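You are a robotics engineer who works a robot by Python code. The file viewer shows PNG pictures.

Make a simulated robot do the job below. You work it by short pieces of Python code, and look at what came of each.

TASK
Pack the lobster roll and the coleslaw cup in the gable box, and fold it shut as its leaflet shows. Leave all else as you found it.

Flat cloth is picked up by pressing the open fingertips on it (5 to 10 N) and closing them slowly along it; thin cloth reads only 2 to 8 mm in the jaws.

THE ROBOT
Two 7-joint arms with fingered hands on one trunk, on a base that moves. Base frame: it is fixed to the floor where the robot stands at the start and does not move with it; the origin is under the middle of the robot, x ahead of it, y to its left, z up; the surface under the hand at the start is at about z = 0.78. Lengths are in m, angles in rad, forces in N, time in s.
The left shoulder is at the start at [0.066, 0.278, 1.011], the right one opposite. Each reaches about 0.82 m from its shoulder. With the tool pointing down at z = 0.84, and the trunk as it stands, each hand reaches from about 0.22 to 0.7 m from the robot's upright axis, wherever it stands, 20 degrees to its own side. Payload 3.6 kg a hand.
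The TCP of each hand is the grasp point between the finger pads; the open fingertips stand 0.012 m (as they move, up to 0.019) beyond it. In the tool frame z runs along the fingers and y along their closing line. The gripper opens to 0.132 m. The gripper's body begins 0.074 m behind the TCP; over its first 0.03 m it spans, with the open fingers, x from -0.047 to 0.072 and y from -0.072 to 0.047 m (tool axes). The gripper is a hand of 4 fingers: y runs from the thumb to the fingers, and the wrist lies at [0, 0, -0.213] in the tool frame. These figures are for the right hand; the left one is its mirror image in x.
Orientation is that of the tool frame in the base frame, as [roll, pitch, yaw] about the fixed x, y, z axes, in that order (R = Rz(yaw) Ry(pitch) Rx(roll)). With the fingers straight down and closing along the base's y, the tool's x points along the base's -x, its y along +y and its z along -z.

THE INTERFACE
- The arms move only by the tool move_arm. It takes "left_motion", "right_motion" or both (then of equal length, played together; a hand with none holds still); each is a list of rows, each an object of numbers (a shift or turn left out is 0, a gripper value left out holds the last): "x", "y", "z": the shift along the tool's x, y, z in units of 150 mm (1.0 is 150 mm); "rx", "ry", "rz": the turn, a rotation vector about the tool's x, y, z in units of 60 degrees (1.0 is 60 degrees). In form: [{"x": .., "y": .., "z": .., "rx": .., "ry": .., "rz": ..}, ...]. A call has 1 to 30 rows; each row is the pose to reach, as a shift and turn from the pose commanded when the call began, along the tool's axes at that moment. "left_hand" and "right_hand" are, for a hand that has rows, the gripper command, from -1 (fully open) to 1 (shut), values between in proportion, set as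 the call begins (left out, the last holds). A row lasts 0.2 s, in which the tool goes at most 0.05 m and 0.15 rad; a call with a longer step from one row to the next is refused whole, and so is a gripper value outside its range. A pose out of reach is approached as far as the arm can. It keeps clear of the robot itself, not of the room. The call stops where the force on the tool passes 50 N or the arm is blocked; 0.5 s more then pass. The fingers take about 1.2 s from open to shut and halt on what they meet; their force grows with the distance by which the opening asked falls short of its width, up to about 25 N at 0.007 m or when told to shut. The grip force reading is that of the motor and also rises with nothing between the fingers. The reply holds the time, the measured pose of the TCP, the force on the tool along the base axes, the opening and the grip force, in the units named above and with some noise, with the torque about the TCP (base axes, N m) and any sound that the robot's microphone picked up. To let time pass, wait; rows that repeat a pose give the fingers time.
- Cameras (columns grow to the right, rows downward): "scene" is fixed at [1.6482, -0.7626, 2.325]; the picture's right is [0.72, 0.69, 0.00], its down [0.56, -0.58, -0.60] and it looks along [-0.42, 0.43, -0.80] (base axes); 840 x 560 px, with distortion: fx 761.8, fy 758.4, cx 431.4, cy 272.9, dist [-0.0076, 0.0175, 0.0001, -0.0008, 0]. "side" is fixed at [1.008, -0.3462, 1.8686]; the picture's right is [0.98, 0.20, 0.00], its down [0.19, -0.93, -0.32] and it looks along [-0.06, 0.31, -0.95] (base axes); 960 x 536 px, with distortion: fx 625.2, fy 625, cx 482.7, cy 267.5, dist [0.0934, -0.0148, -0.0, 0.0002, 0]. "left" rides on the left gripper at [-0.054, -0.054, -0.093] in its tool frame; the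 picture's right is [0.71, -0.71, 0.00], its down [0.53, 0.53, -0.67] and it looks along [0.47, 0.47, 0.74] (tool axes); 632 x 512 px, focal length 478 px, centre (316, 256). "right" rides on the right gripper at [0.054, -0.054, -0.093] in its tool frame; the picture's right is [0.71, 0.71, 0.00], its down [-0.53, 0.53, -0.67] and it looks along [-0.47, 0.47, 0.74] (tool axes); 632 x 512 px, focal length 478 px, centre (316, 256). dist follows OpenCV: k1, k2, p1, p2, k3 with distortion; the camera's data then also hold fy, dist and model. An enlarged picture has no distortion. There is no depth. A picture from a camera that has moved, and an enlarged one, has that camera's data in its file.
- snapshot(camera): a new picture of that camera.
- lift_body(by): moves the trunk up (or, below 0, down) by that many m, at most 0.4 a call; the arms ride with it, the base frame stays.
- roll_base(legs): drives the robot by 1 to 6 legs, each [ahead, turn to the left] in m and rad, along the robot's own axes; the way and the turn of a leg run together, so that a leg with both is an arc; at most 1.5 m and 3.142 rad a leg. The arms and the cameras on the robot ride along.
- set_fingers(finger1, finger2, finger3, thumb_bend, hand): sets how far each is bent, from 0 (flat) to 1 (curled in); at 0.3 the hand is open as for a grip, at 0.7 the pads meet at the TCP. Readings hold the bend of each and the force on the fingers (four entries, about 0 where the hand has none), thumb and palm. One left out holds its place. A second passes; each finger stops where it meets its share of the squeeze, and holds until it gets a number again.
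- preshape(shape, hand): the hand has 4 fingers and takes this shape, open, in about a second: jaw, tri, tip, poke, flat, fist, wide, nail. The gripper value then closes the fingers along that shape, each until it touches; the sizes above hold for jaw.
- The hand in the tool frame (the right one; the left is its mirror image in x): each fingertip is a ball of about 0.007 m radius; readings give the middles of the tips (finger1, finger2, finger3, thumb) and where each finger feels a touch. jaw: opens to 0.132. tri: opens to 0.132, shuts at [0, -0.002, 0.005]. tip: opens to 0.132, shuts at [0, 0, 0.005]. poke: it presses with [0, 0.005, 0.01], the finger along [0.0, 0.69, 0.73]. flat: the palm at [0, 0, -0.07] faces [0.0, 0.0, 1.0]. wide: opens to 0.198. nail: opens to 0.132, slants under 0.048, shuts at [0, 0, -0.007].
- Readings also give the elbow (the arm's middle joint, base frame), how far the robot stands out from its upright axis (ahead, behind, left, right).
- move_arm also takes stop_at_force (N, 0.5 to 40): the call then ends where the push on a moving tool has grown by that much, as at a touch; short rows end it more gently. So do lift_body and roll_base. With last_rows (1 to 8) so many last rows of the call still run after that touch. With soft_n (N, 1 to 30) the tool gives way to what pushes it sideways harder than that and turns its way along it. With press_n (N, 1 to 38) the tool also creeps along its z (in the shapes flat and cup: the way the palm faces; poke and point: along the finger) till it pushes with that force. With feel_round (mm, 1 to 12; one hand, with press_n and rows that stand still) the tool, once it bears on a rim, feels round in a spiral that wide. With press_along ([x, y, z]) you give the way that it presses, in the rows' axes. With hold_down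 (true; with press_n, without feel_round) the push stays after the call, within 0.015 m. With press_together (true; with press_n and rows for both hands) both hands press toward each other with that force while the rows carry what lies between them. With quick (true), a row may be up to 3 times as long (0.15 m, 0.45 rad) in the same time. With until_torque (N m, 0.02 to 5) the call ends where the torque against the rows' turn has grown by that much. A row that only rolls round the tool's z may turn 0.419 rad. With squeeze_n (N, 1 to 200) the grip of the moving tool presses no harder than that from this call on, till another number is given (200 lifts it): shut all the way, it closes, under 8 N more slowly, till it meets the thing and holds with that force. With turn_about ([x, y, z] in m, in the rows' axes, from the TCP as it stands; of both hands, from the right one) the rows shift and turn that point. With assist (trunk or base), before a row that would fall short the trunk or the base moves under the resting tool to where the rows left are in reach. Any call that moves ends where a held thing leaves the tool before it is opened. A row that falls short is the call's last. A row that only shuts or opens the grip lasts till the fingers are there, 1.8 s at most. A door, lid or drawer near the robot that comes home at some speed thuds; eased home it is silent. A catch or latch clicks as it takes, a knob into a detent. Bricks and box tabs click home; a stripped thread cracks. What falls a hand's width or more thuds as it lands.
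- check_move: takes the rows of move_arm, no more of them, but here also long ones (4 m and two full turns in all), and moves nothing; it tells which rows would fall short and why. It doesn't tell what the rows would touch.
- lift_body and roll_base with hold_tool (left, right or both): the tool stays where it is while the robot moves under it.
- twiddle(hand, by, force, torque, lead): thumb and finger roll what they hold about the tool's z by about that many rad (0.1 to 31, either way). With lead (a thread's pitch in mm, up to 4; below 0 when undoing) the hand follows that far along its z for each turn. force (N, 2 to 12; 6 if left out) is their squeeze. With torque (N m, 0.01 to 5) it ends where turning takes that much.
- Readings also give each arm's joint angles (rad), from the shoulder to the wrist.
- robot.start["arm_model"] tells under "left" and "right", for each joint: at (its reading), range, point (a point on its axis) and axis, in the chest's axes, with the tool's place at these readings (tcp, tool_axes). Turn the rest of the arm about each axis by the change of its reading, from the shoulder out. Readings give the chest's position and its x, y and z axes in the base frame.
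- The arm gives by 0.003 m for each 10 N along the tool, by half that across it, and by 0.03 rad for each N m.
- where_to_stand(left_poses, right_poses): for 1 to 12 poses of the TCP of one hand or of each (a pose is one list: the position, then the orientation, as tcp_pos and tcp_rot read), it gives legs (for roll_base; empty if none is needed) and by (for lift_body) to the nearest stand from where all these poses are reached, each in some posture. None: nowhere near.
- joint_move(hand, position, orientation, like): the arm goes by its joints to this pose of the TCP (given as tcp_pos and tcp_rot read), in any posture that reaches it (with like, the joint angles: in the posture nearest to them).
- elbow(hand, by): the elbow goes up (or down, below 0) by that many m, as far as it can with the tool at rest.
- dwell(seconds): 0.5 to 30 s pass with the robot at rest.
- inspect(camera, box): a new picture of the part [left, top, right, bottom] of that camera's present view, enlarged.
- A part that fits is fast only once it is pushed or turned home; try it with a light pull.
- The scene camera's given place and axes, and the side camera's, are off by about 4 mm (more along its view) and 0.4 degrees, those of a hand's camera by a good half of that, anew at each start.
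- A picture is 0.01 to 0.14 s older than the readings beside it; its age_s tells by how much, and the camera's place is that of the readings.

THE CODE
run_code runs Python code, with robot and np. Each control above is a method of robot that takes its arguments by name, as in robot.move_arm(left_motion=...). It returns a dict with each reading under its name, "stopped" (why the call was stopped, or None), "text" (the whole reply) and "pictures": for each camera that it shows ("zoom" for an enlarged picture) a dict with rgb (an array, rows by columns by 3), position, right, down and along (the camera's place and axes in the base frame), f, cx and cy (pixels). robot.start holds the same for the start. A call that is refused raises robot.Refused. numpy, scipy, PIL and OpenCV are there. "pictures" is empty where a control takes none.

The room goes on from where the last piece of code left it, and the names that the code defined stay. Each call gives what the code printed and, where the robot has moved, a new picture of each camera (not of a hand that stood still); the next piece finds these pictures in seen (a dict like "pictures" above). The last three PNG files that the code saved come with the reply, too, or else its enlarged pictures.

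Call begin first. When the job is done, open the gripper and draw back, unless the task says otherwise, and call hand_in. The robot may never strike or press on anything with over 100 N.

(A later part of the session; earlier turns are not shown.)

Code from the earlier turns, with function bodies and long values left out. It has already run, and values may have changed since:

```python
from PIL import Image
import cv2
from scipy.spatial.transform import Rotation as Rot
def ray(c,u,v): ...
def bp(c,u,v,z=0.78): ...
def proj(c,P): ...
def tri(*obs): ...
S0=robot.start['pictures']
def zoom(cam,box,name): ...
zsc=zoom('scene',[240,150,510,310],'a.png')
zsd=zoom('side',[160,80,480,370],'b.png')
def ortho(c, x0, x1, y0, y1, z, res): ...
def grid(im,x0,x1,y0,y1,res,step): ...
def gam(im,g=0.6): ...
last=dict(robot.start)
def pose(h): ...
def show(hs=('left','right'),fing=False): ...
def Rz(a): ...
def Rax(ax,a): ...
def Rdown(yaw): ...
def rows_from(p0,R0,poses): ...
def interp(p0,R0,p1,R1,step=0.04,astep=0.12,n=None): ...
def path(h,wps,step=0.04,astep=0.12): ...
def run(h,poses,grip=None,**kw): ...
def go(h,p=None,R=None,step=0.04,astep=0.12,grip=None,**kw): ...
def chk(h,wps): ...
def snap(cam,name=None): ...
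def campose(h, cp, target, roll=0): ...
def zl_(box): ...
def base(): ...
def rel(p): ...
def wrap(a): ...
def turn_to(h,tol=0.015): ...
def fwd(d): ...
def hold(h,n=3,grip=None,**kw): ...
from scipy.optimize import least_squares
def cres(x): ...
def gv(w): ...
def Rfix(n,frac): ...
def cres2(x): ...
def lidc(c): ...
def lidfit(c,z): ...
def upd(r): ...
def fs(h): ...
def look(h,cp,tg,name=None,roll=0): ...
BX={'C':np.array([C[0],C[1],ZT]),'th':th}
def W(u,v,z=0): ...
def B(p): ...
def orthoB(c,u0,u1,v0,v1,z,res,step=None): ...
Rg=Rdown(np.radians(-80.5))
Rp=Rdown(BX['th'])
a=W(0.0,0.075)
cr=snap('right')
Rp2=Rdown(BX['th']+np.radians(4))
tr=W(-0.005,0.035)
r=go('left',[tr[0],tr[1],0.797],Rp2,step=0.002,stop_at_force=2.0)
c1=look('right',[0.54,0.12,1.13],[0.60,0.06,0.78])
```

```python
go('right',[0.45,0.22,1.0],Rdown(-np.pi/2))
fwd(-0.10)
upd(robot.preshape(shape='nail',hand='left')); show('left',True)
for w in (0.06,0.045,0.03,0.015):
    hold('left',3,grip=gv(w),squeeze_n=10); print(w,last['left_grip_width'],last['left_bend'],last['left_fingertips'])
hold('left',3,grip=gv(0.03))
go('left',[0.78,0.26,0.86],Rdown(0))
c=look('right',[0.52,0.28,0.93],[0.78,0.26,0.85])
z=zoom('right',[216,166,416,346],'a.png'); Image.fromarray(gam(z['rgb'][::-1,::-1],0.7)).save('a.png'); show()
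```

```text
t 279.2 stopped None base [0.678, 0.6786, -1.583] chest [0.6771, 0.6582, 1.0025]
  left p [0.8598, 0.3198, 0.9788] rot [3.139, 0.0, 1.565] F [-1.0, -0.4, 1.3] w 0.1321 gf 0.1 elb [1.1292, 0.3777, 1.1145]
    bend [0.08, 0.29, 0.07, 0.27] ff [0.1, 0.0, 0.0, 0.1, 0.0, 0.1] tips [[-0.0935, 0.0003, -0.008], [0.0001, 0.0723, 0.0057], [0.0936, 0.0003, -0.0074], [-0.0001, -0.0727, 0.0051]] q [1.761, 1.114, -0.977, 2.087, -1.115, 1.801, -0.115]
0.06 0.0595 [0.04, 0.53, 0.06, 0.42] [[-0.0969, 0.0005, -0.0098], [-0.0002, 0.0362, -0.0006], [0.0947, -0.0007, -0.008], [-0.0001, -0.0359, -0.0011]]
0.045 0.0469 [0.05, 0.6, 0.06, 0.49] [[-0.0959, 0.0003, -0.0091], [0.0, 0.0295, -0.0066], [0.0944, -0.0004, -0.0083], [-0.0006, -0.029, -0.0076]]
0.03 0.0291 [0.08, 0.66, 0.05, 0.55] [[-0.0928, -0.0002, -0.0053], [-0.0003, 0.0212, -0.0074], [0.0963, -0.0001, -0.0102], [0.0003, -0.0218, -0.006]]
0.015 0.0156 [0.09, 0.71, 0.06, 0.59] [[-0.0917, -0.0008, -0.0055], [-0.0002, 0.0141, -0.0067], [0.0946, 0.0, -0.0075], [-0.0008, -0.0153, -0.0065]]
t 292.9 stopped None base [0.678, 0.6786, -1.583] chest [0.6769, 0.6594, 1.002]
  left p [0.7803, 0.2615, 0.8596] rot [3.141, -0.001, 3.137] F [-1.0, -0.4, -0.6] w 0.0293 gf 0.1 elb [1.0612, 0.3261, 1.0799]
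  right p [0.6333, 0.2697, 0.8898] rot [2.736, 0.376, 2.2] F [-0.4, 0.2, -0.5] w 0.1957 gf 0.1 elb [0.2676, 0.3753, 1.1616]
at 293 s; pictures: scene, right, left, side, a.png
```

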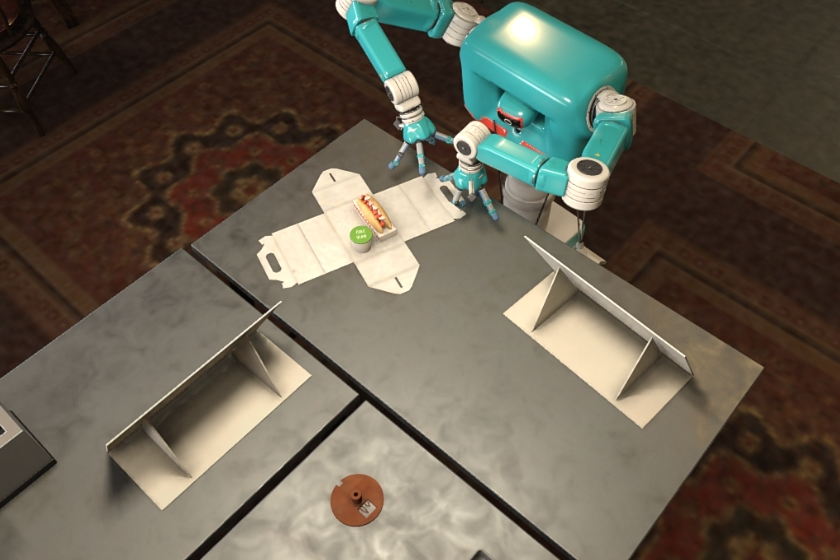

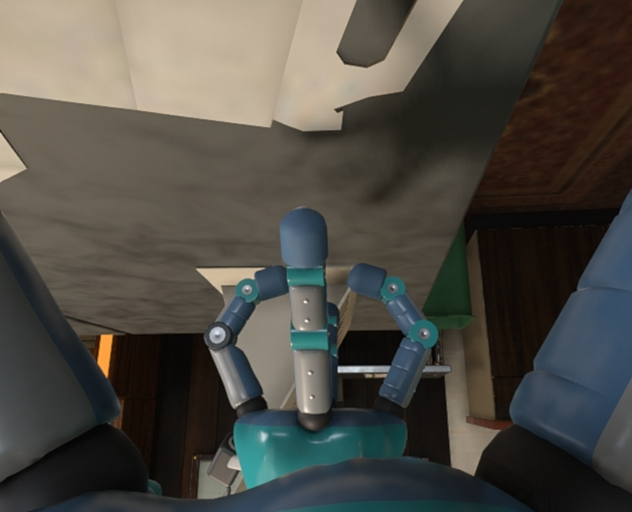

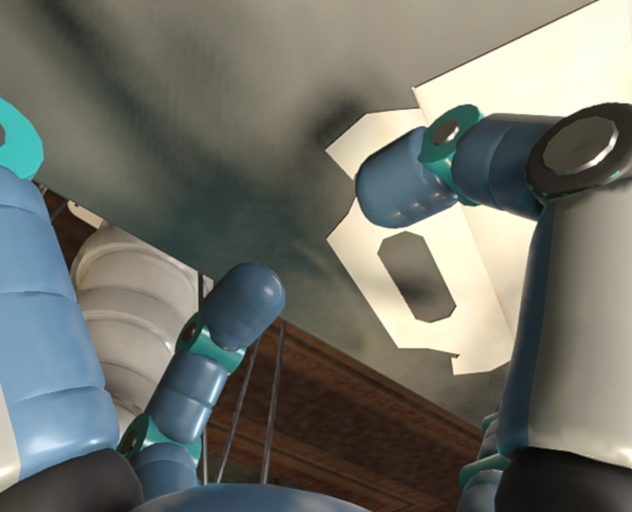

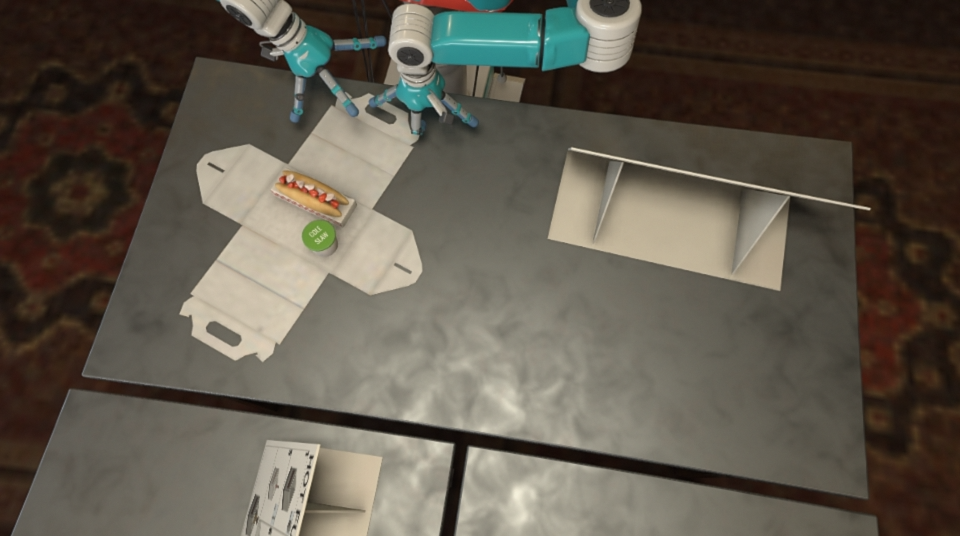

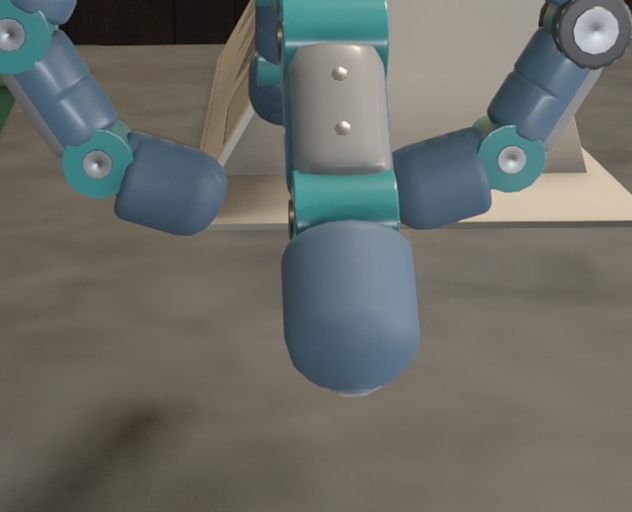

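```python
go('left',[0.78,0.28,0.88])
hb=W(0,0.2735)
c=look('right',W(-0.30,0.29,0.10),W(0,0.2735,0.02))
Rn=Rdown(BX['th'])
go('left',[hb[0],hb[1],0.83],Rn,step=0.02)
go('left',[hb[0],hb[1],0.795],Rn,step=0.008); show('left',True)
z=zoom('right',[216,150,416,330],'a.png'); Image.fromarray(gam(z['rgb'][::-1,::-1],0.7)).save('a.png')
```

```text
off by 0.0415 out the tool's z of: [3.84, -2.443]
trunk travel left (down, up): [-0.28, 0.396]
robot x, y, heading: [0.678, 0.6786, -1.583]
stands out: [0.481, 0.26, 0.448, 0.525]
chest position: [0.6766, 0.6594, 1.0015]
chest axes: [[-0.0096, -0.9936, -0.1125], [1.0, -0.0097, 0.0003], [-0.0014, -0.1125, 0.9937]]
t 297.9 stopped None base [0.678, 0.6786, -1.583] chest [0.6768, 0.6596, 1.0025]
  left p [0.6802, 0.3111, 0.7958] rot [-3.14, -0.004, 2.838] F [0.5, -0.1, 0.2] w 0.0293 gf 0.1 elb [0.9698, 0.3022, 1.0492]
    bend [0.09, 0.66, 0.06, 0.54] ff [0.1, 0.0, 0.0, 0.0, 0.0, 0.0] tips [[-0.0917, -0.0008, -0.0055], [-0.0002, 0.0217, -0.0073], [0.0946, 0.0, -0.0075], [0.0001, -0.0217, -0.0072]] q [1.724, 0.508, -1.4, 1.855, -1.513, 1.431, 1.396]
at 298 s; pictures: scene, right, left, side, a.png
```

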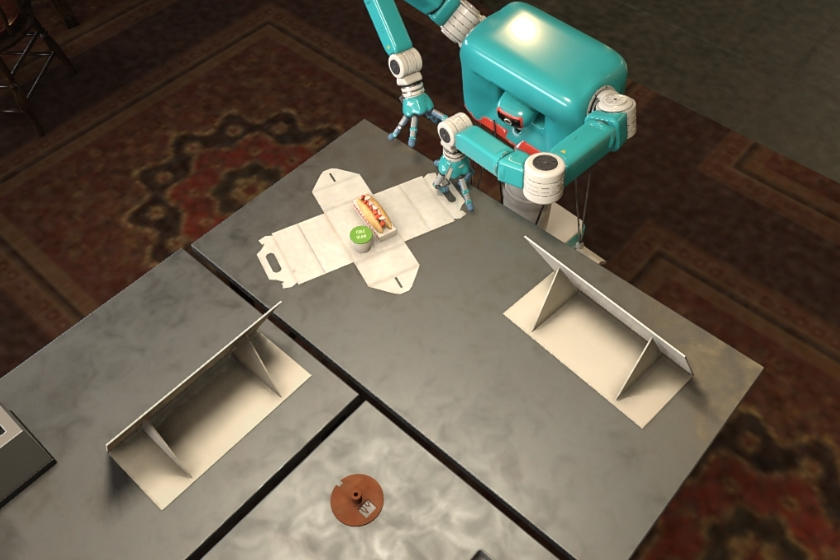

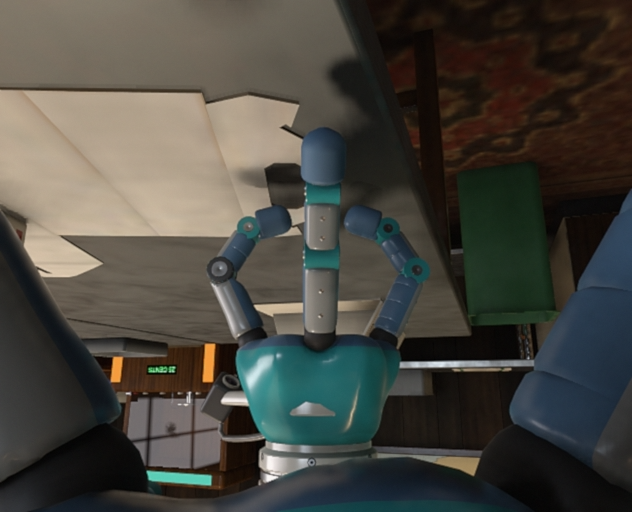

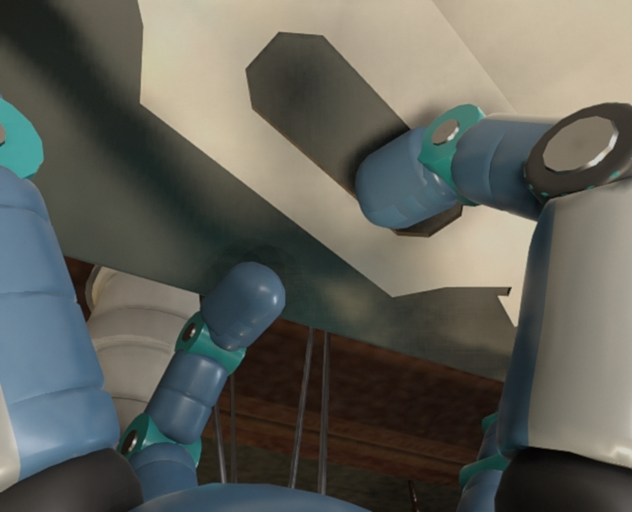

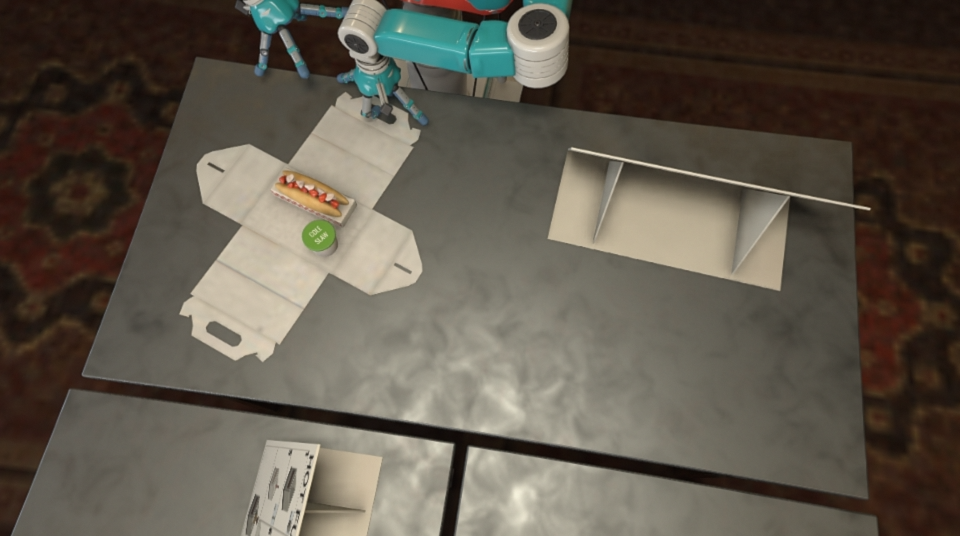

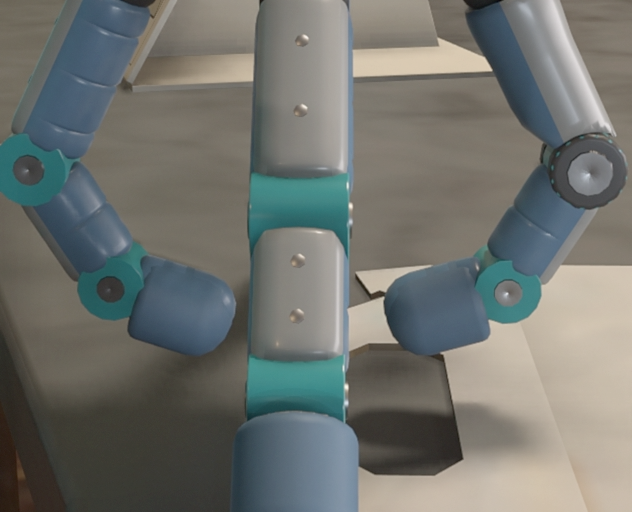

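```python
go('left',[hb[0],hb[1],0.786],Rn,step=0.003,stop_at_force=2); show('left'); fs('left')
r=hold('left',8,press_n=3); show('left',True); fs('left')
z=zoom('right',[236,130,406,270],'a.png'); Image.fromarray(gam(z['rgb'][::-1,::-1],0.7)).save('a.png')
r=hold('left',8,grip=1,squeeze_n=5,press_n=3); show('left',True); fs('left')
z=zoom('right',[236,130,406,270],'b.png'); Image.fromarray(gam(z['rgb'][::-1,::-1],0.7)).save('b.png')
```

```text
t 299.2 stopped None base [0.678, 0.6786, -1.583] chest [0.6768, 0.6597, 1.0025]
  left p [0.6801, 0.3097, 0.7858] rot [-3.138, -0.005, 2.838] F [-0.8, 0.3, 0.1] w 0.0293 gf 0.1 elb [0.9674, 0.3038, 1.0465]
    left w 0.0293 ff [0.0, 0.1, 0.1, 0.1, 0.0, 0.1] touch None F [-0.8, 0.3, 0.1]
t 301.3 stopped None base [0.678, 0.6786, -1.583] chest [0.6762, 0.6598, 1.0025]
  left p [0.6813, 0.3096, 0.7785] rot [-3.137, 0.001, 2.831] F [-0.4, 0.3, 3.7] w 0.031 gf 0.2 elb [0.9671, 0.3034, 1.0418]
    bend [0.08, 0.66, 0.06, 0.54] ff [0.0, 2.2, 0.0, 0.0, 1.3, 0.0] tips [[-0.094, 0.0, -0.0078], [-0.0003, 0.0204, -0.0067], [0.0946, 0.0, -0.0075], [0.0001, -0.0217, -0.0072]] q [1.7, 0.496, -1.428, 1.854, -1.55, 1.412, 1.396]
    left w 0.031 ff [0.0, 2.2, 0.0, 0.0, 1.3, 0.0] touch [None, [0.0002, 0.0193, -0.0006], None, [0.0003, -0.0224, -0.0006]] F [0.02, 0.05, 0.94]
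t 303.2 stopped None base [0.678, 0.6786, -1.583] chest [0.6762, 0.6599, 1.0025]
  left p [0.6811, 0.3097, 0.7787] rot [-3.136, 0.0, 2.829] F [-0.6, 0.3, 4.2] w 0.0139 gf 5.2 elb [0.9671, 0.3034, 1.0418]
    bend [0.1, 0.72, 0.1, 0.6] ff [2.3, 3.7, 2.4, 0.0, 3.4, 0.1] tips [[-0.0915, -0.0007, -0.0068], [0.0002, 0.0135, -0.007], [0.0926, -0.0007, -0.0066], [-0.0002, -0.0119, -0.0081]] q [1.698, 0.496, -1.426, 1.855, -1.552, 1.41, 1.396]
    left w 0.0139 ff [2.3, 3.7, 2.4, 0.0, 3.4, 0.1] touch [[-0.0918, 0.0005, -0.0006], [-0.0004, 0.0098, -0.0024], [0.0918, -0.0003, -0.001], [0.0007, -0.0078, -0.0017]] F [0.14, 0.38, 2.96]
at 303 s; pictures: scene, left, side, a.png, b.png
```

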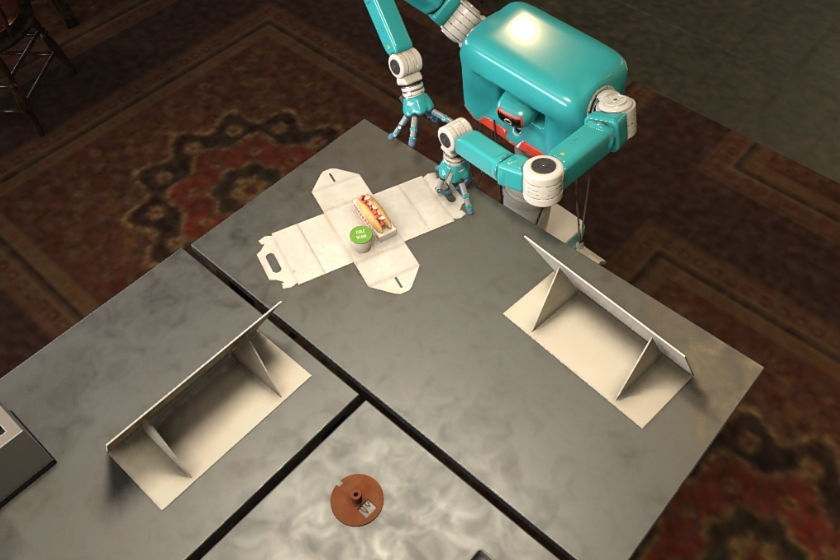

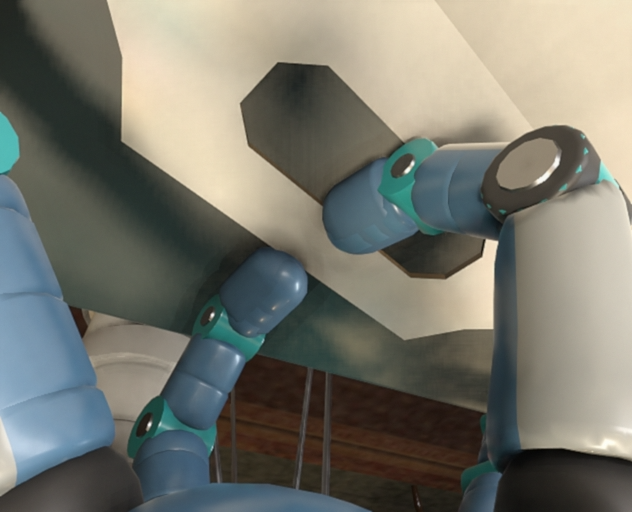

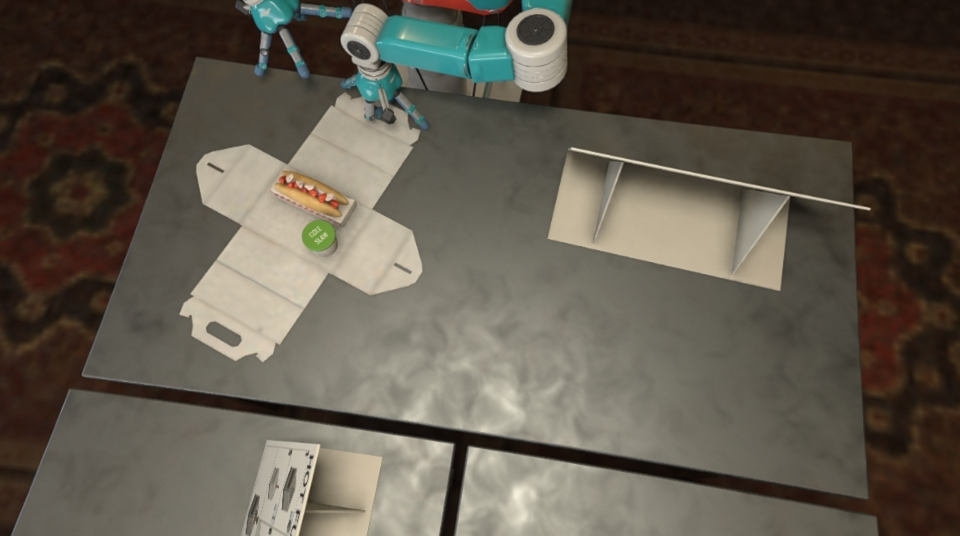

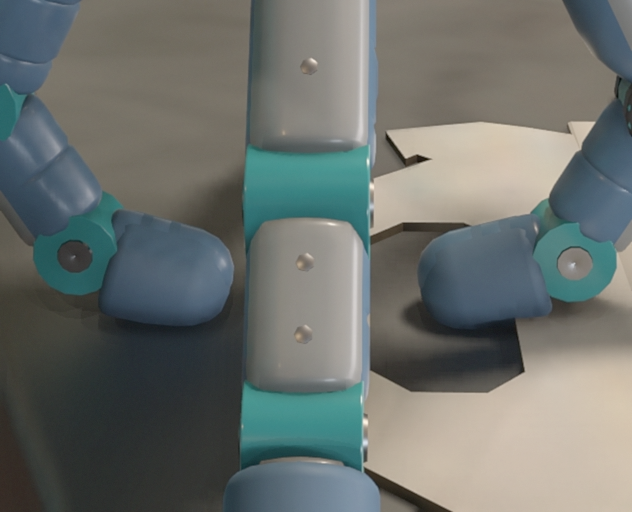

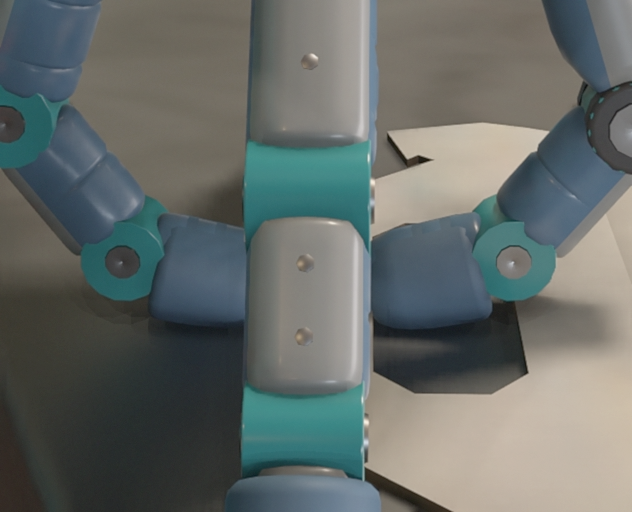

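```python
p0=pose('left')[0]
go('left',p0+[0,0,0.016]+Rz(BX['th'])@[0,-0.0006,0],step=0.004); show('left',True); fs('left')
z=zoom('right',[136,70,406,290],'b.png'); Image.fromarray(gam(z['rgb'][::-1,::-1],0.7)).save('b.png')
```

```text
t 304.6 stopped None base [0.678, 0.6786, -1.583] chest [0.6763, 0.6597, 1.0024]
  left p [0.6809, 0.3105, 0.7939] rot [-3.138, 0.003, 2.831] F [0.4, 1.2, -0.8] w 0.0132 gf 5.1 elb [0.9659, 0.3041, 1.0445]
    bend [0.16, 0.72, 0.15, 0.6] ff [0.0, 4.3, 0.0, 0.1, 2.9, 0.0] tips [[-0.0862, -0.0008, -0.0014], [-0.0004, 0.0124, -0.0075], [0.0868, 0.0004, -0.0008], [-0.0001, -0.0123, -0.0065]] q [1.719, 0.504, -1.405, 1.852, -1.52, 1.431, 1.389]
    left w 0.0132 ff [0.0, 4.3, 0.0, 0.1, 2.9, 0.0] touch [None, [0.0001, 0.0097, -0.002], None, [-0.0001, -0.0077, -0.0012]] F [0.4, 1.2, -0.8]
at 305 s; pictures: scene, left, side, b.png
```

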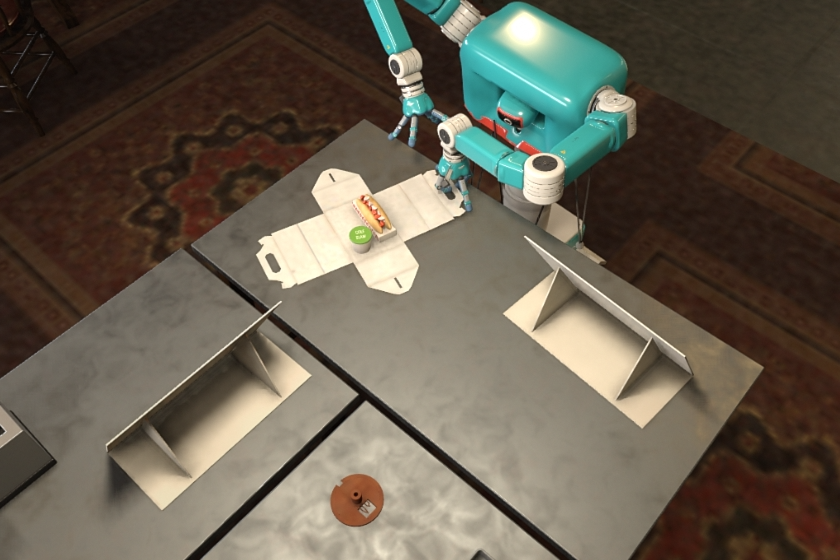

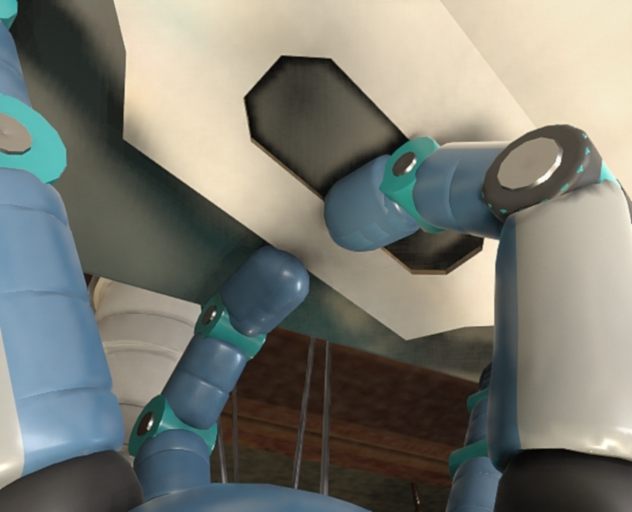

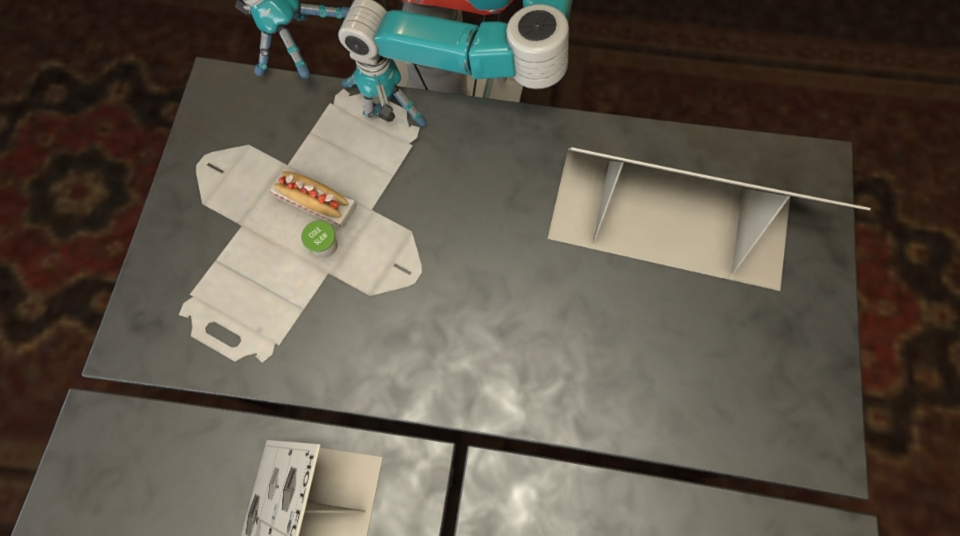

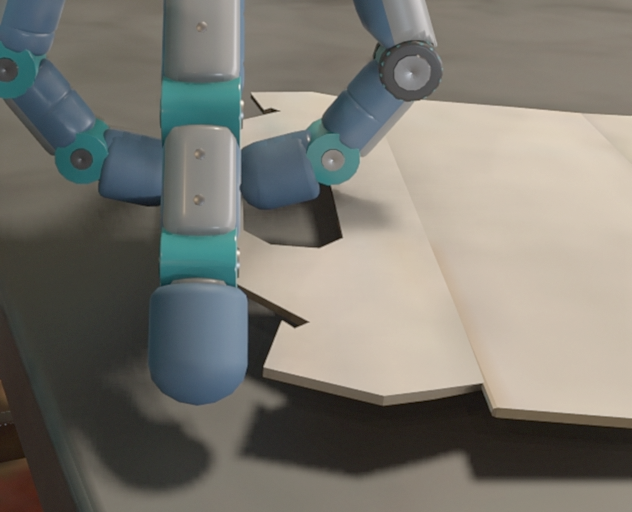

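```python
ZT=0.779; BX['C'][2]=ZT
def uax(): return Rz(BX['th'])@[1,0,0]
def vax(): return Rz(BX['th'])@[0,1,0]
def arc(p,R,c,ax,a0,a1,n,rot=1.0):
    return [(c+Rax(ax,a)@(p-c),Rax(ax,a*rot)@R) for a in np.linspace(a0,a1,n+1)[1:]]
hinge=p0-0.2005*vax(); hinge[2]=ZT+0.001
a0=np.arcsin(0.0152/0.2)
go('right',[0.42,0.33,0.92])
for a1 in np.radians([15,25,35]):
    run('left',arc(p0,Rn,hinge,uax(),a0,a1,5)); a0=a1
    upd(robot.dwell(seconds=1)); print(np.degrees(a1),Rz(BX['th']).T@last['left_mean force'],last['left_bend']); fs('left')
```

```text
14.999999999999998 [-0.0479  1.2752  0.09  ] [0.18, 0.72, 0.15, 0.6]
    left w 0.0129 ff [0.1, 4.3, 0.0, 0.0, 3.1, 0.1] touch [None, [0.0, 0.0084, -0.0003], None, [-0.0004, -0.0077, -0.0013]] F [0.34, 1.23, 0.09]
25.0 [-0.0041 -0.2846 -1.12  ] [0.18, 0.72, 0.15, 0.6]
    left w 0.0129 ff [0.1, 3.4, 0.0, 0.0, 4.2, 0.0] touch [None, [0.0, 0.0094, -0.0009], None, [0.0003, -0.0079, -0.0008]] F [-0.09, -0.27, -1.12]
STOPPED stopped in row 5 (left hand): the held thing left the tool; the commanded pose is now the measured one
35.0 [ 0.0083  0.139  -0.11  ] [0.17, 0.76, 0.15, 0.87]
    left w 0.0001 ff [0.0, 0.0, 0.0, 0.1, 0.0, 0.0] touch None F [0.05, 0.13, -0.11]
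at 314 s; pictures: scene, right, left, side
```

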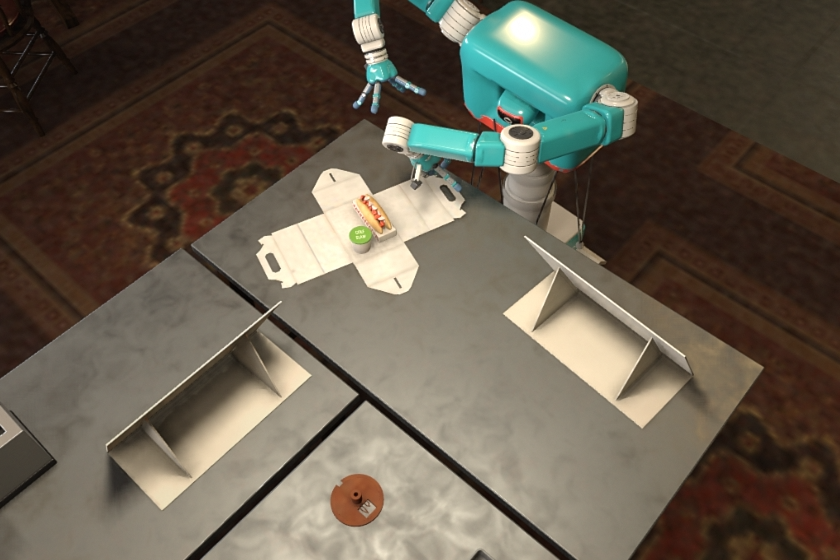

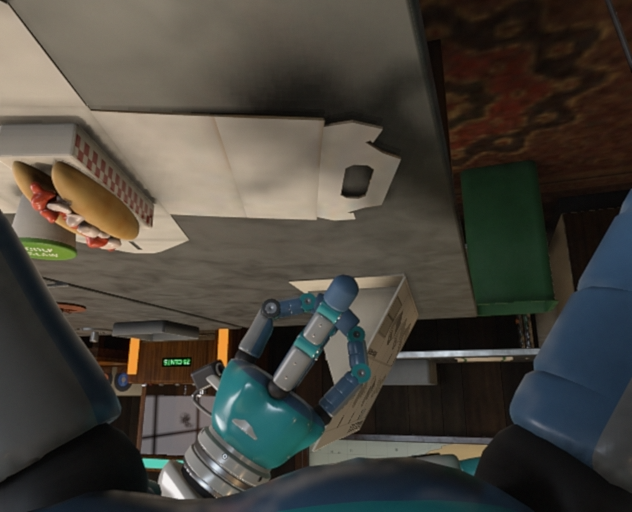

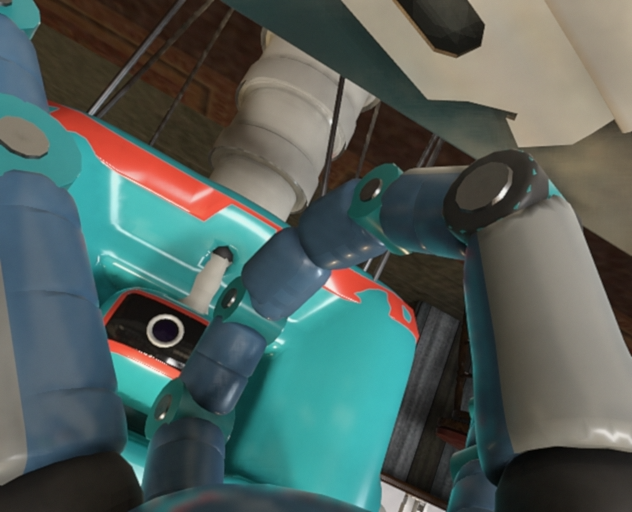

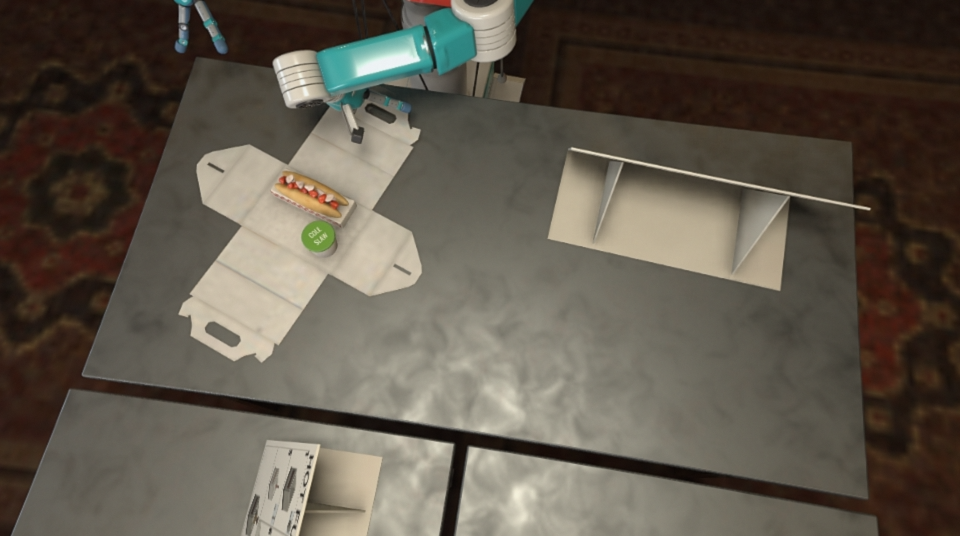

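```python
z=zoom('right',[60,60,440,260],'b.png'); Image.fromarray(gam(z['rgb'][::-1,::-1],0.7)).resize((1264,1024),Image.LANCZOS).save('b.png')
def onplane(c,u,v,uplane):
    o,d=ray(c,u,v); o=B(o); d=Rz(BX['th']).T@d; return o+d*(uplane-o[0])/d[0]
cr=seen['right']
for n_,p_,up in [('base',(90,110),-0.0945),('roof',(213,115),-0.0945),('handle',(325,119),-0.0945),('tip',(401,158),-0.047)]: print(n_,onplane(cr,*p_,up))
```

```text
base [-0.0945  0.0712  0.0025]
roof [-0.0945  0.1497  0.0052]
handle [-0.0945  0.2215  0.0074]
tip [-0.047   0.2793  0.0101]
at 314 s; pictures: b.png
```

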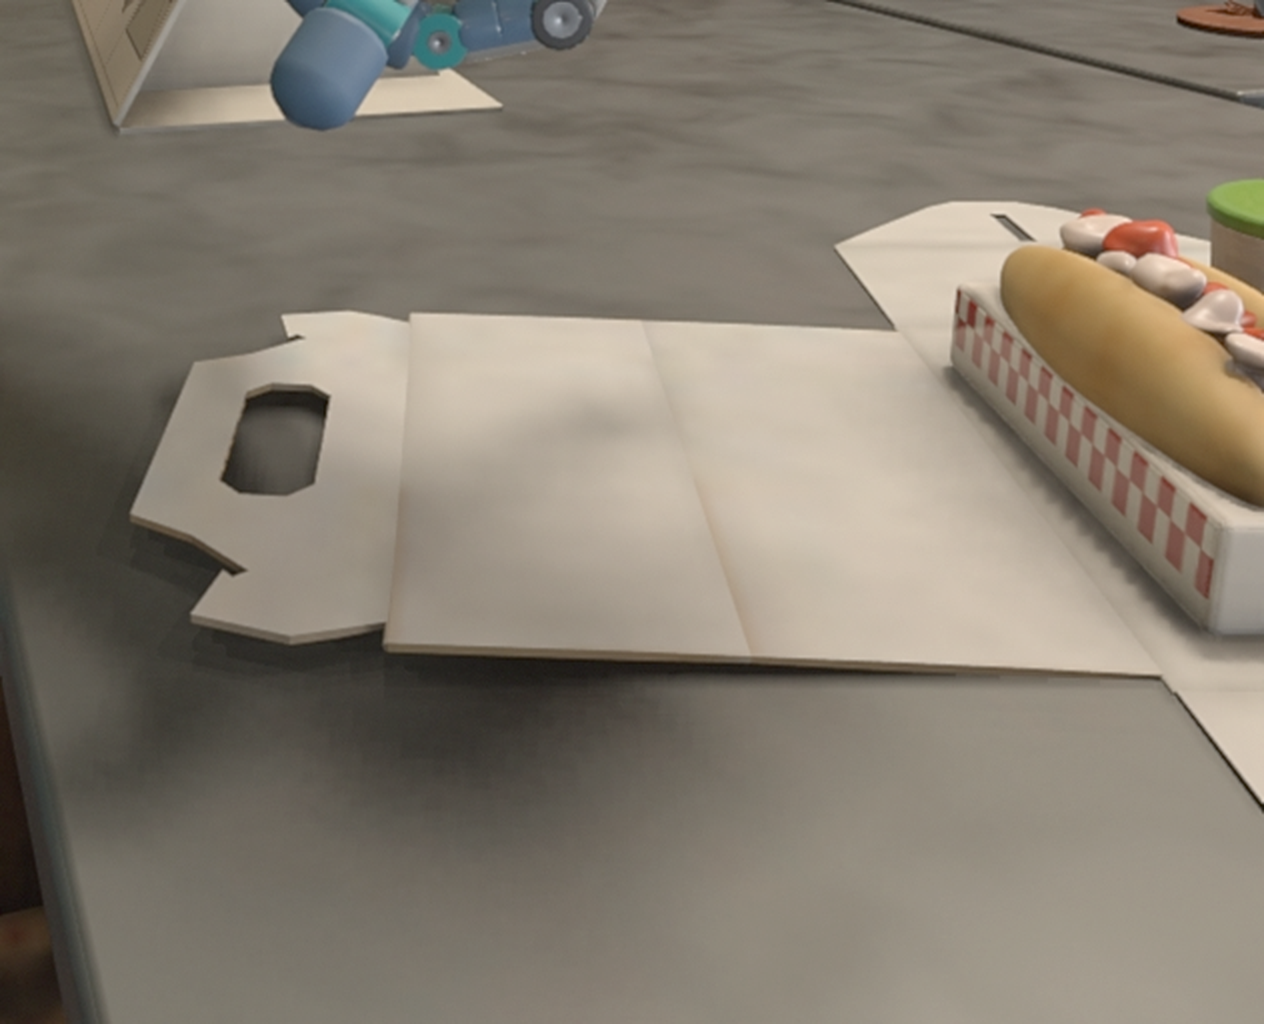

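```python
go('left',[0.72,0.30,0.95],Rdown(-0.6)); 
upd(robot.preshape(shape='jaw',hand='left'))
go('left',[0.88,0.33,1.0],Rdown(-np.pi/2))
go('right',[0.45,0.26,0.98],Rdown(-np.pi/2))
upd(robot.preshape(shape='jaw',hand='right'))
fwd(base()[1]-0.585); print(base())
Rd=Rdown(BX['th']-np.pi/4); pd=W(-0.04,-0.085)
chk('right',[(pd+[0,0,0.10],Rd),(pd+[0,0,0.012],Rd),(pd+[-0.05,0.08,0.012],Rd)])
go('right',pd+[-0.02,0.03,0.12],Rd,grip=gv(0.10)); 
go('right',pd+[0,0,0.05],Rd,step=0.02); show()
```

```text
STOPPED stopped in row 1 (left hand): the held thing left the tool; the commanded pose is now the measured one
[ 0.677   0.5857 -1.582 ]
every row is in reach
right fingertips at the last pose, as now bent (base frame): [[0.451, 0.127, 0.787], [0.549, 0.096, 0.787], [0.518, -0.003, 0.787], [0.42, 0.029, 0.787]]
t 325.9 stopped None base [0.674, 0.5865, -1.583] chest [0.6751, 0.5642, 1.0056]
  left p [0.8801, 0.2377, 0.9987] rot [-3.141, 0.0, 1.575] F [-0.6, -0.2, 0.3] w 0.1316 gf 0.1 elb [1.1548, 0.3169, 1.1516]
  right p [0.5326, -0.0185, 0.8306] rot [3.141, 0.0, 2.047] F [-0.1, -0.2, -0.6] w 0.0992 gf 0.0 elb [0.3872, 0.2249, 1.1104]
at 326 s; pictures: scene, right, left, side
```

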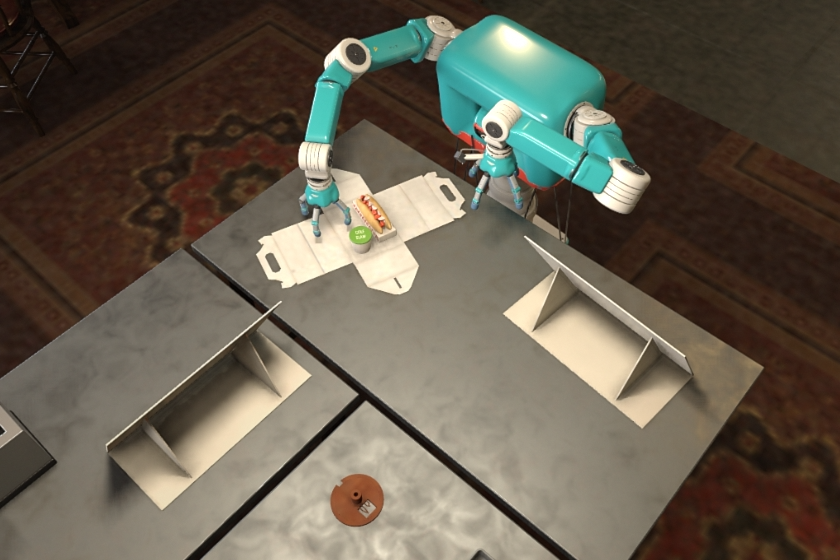

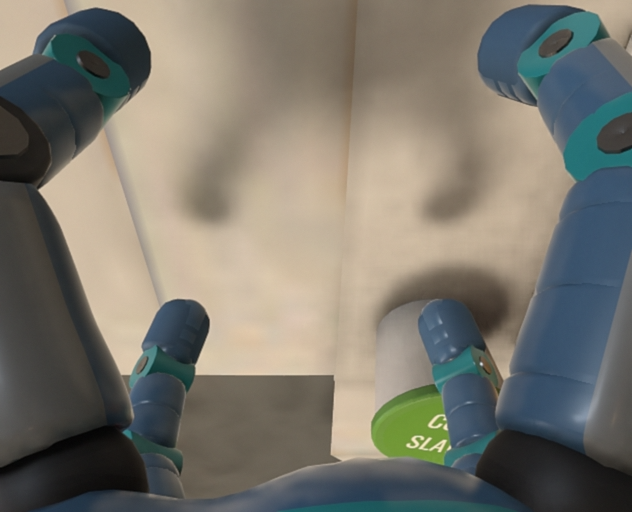

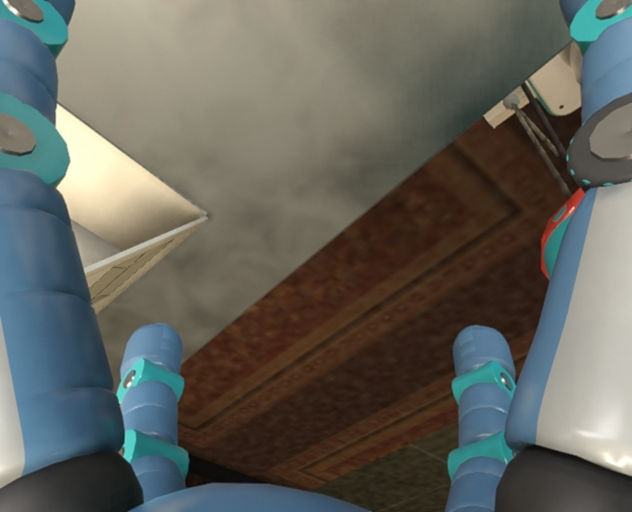

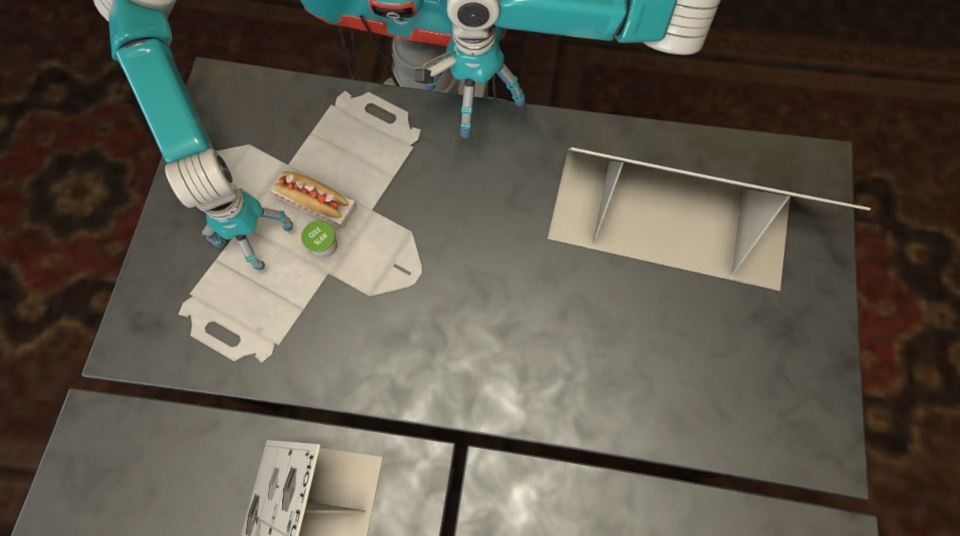

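```python
C0=np.array([0.5985,0.0500,0.779]); th0=-0.3073
def W0(u,v,z=0.0018): return C0+Rz(th0)@np.array([u,v,z])
UV=[(-0.0945,0.072),(-0.0945,-0.072),(0.0945,-0.072),(0.0945,0.072),(-0.182,0.072),(-0.182,-0.072),(0.182,-0.072),(0.182,0.072),(-0.0945,0.2225),(0.0945,0.2225),(-0.0945,-0.2225),(0.0945,-0.2225)]
obs={'side':(zsd,[(419,156),(333,269),(492,357),(571,238),(348,121),(264,228),(568,398),(645,278),(498,47),(647,123),(243,395),(402,489)]),
     'scene':(zsc,[(414,170),(261,229),(354,383),(511,317),(372,107),(224,162),(401,459),(559,391),(566,113),(667,253),(99,292),(183,452)])}
CORR={}
def corr(c,x):
    R=Rot.from_rotvec(x[:3]).as_matrix(); d=dict(c)
    for k in ('right','down','along'): d[k]=R@np.array(c[k])
    d['position']=np.array(c['position'])+x[3:]; return d
for k,(c,px) in obs.items():
    P=np.array([W0(*q) for q in UV])
    s=least_squares(lambda x:np.r_[(proj(corr(c,x),P)-np.array(px)).ravel(),x[:3]/0.007*0.7,x[3:]/0.005*0.7],np.zeros(6)); CORR[k]=s.x; print(k,s.x,np.abs(s.fun[:-6]).max())
def fix(c):
    for k in CORR:
        if np.allclose(c['position'],S0[k]['position'],atol=1e-4): return corr(c,CORR[k])
    return c
HAND=[(-0.086,0),(-0.094,0.019),(-0.088,0.039),(-0.070,0.035),(-0.072,0.033),(-0.069,0.0305),(-0.055,0.044),(-0.047,0.0595),(0.047,0.0595),(0.055,0.044),(0.069,0.0305),(0.072,0.033),(0.070,0.035),(0.088,0.039),(0.094,0.019),(0.086,0)]
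HOLE=[(-0.034,0.027),(-0.034,0.037),(-0.027,0.0425),(0.027,0.0425),(0.034,0.037),(0.034,0.027),(0.027,0.0205),(-0.027,0.0205)]
GAB=[(-0.072,0),(-0.023,0.051),(-0.012,0.058),(0.012,0.058),(0.023,0.051),(0.072,0)]
SLOT=[(-0.003,0.007),(-0.003,0.042),(0.003,0.042),(0.003,0.007)]
ANG={'+v':[2,2,2],'-v':[0,0,0],'+u':[0,0],'-u':[0,0]}   # absolute directions of the panels, degrees from flat outward
def side_pts(s,A):
    p=np.array([0.072,0.001]); out=[p]
    for L,a in zip((0.079,0.0715,0.0595),np.radians(A)): p=p+L*np.array([np.cos(a),np.sin(a)]); out.append(p)
    return out
def end_pts(s,A):
    p=np.array([0.101,0.001]); out=[p]
    for L,a in zip((0.081,0.058),np.radians(A)): p=p+L*np.array([np.cos(a),np.sin(a)]); out.append(p)
    return out
def polys(A=None):
    A=A or ANG; out=[[(-0.101,-0.072,0.001),(0.101,-0.072,0.001),(0.101,0.072,0.001),(-0.101,0.072,0.001)]]
    for k,s in (('+v',1),('-v',-1)):
        q=side_pts(s,A[k])
        for i in (0,1): out.append([(-0.0945,s*q[i][0],q[i][1]),(0.0945,s*q[i][0],q[i][1]),(0.0945,s*q[i+1][0],q[i+1][1]),(-0.0945,s*q[i+1][0],q[i+1][1])])
        d=(q[3]-q[2])/0.0595
        for sh in (HAND,HOLE): out.append([(u,s*(q[2][0]+d[0]*t),q[2][1]+d[1]*t) for u,t in sh])
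    for k,s in (('+u',1),('-u',-1)):
        q=end_pts(s,A[k]); out.append([(s*q[0][0],-0.072,q[0][1]),(s*q[0][0],0.072,q[0][1]),(s*q[1][0],0.072,q[1][1]),(s*q[1][0],-0.072,q[1][1])])
        d=(q[2]-q[1])/0.058
        for sh in (GAB,SLOT): out.append([(s*(q[1][0]+d[0]*t),v,q[1][1]+d[1]*t) for v,t in sh])
    return out
def overlay(c,name,scale=1,g=0.8,flip=False):
    c=fix(c); im=cv2.resize(gam(np.ascontiguousarray(c['rgb']),g),None,fx=scale,fy=scale,interpolation=cv2.INTER_CUBIC)
    for pl in polys():
        P=np.array([W(*q) for q in pl])
        if ((P-c['position'])@c['along']).min()<0.02: continue
        cv2.polylines(im,[np.round(((proj(c,P)+0.5)*scale-0.5)*16).astype(np.int32)],True,(255,0,0),1,cv2.LINE_AA,4)
    Image.fromarray(im[::-1,::-1] if flip else im).save(name)
def zbox(cam,r=0.33,zc=0.05):
    c=fix(S0[cam]); m=proj(c,W(0,0,zc))[0]; h=r*c['f']/((W(0,0,zc)-c['position'])@c['along'])
    H,Wd=c['rgb'].shape[:2]
    b=[max(0,m[0]-h),max(0,m[1]-h*0.8),min(Wd,m[0]+h),min(H,m[1]+h*0.8)]
    return robot.inspect(camera=cam,box=[int(v) for v in b])['pictures']['zoom']
r=go('right',pd+[0,0,0.018],Rd,step=0.005,stop_at_force=3)
r=hold('right',8,press_n=8); show('right',True); fs('right')
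p,R=pose('right'); dC=np.array([0.555,0.128,ZT])-BX['C']; dC[2]=0
r=run('right',interp(p,R,p+dC,R,step=0.006),press_n=8); show('right'); fs('right')
BX['C']=BX['C']+dC
zs=zbox('side'); overlay(zs,'a.png'); zs2=zbox('scene'); overlay(zs2,'b.png')
```

```text
side [ 0.0008 -0.0025  0.0007  0.0005  0.0054 -0.0042] 1.9598823112465311
scene [ 0.0002  0.0015  0.0052 -0.0103  0.0058 -0.0035] 1.8609867063953516
t 329.6 stopped None base [0.674, 0.5865, -1.583] chest [0.6752, 0.5647, 1.0057]
  right p [0.5345, -0.0179, 0.7946] rot [3.14, 0.0, 2.047] F [-0.8, -0.8, 6.6] w 0.1 gf 0.0 elb [0.3889, 0.22, 1.0887]
    bend [0.39, 0.4, 0.4, 0.4] ff [5.1, 0.4, 1.9, 0.1, 0.0, 0.1] tips [[0.0566, -0.0001, 0.0053], [0.0001, 0.057, 0.0052], [-0.0568, -0.0003, 0.0047], [-0.0003, -0.0566, 0.0051]] q [1.885, 0.504, -1.962, 0.946, 2.185, -1.232, -1.41]
    right w 0.1 ff [5.1, 0.4, 1.9, 0.1, 0.0, 0.1] touch [[0.0604, -0.0006, 0.0125], [0.0005, 0.061, 0.0126], [-0.0596, -0.0003, 0.0115], None] F [-1.12, -0.13, 6.64]
t 333.1 stopped None base [0.674, 0.5865, -1.583] chest [0.6753, 0.5645, 1.0057]
  right p [0.4934, 0.0566, 0.7933] rot [3.135, 0.006, 2.046] F [0.9, -3.2, 7.3] w 0.1008 gf 0.0 elb [0.3135, 0.2482, 1.134]
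    right w 0.1008 ff [1.8, 4.1, 1.7, 0.1, 0.2, 0.0] touch [[0.0656, -0.001, 0.0121], [0.0006, 0.0595, 0.0124], [-0.0608, -0.0004, 0.0114], None] F [0.9, -3.2, 7.3]
at 333 s; pictures: scene, right, side, a.png, b.png
```

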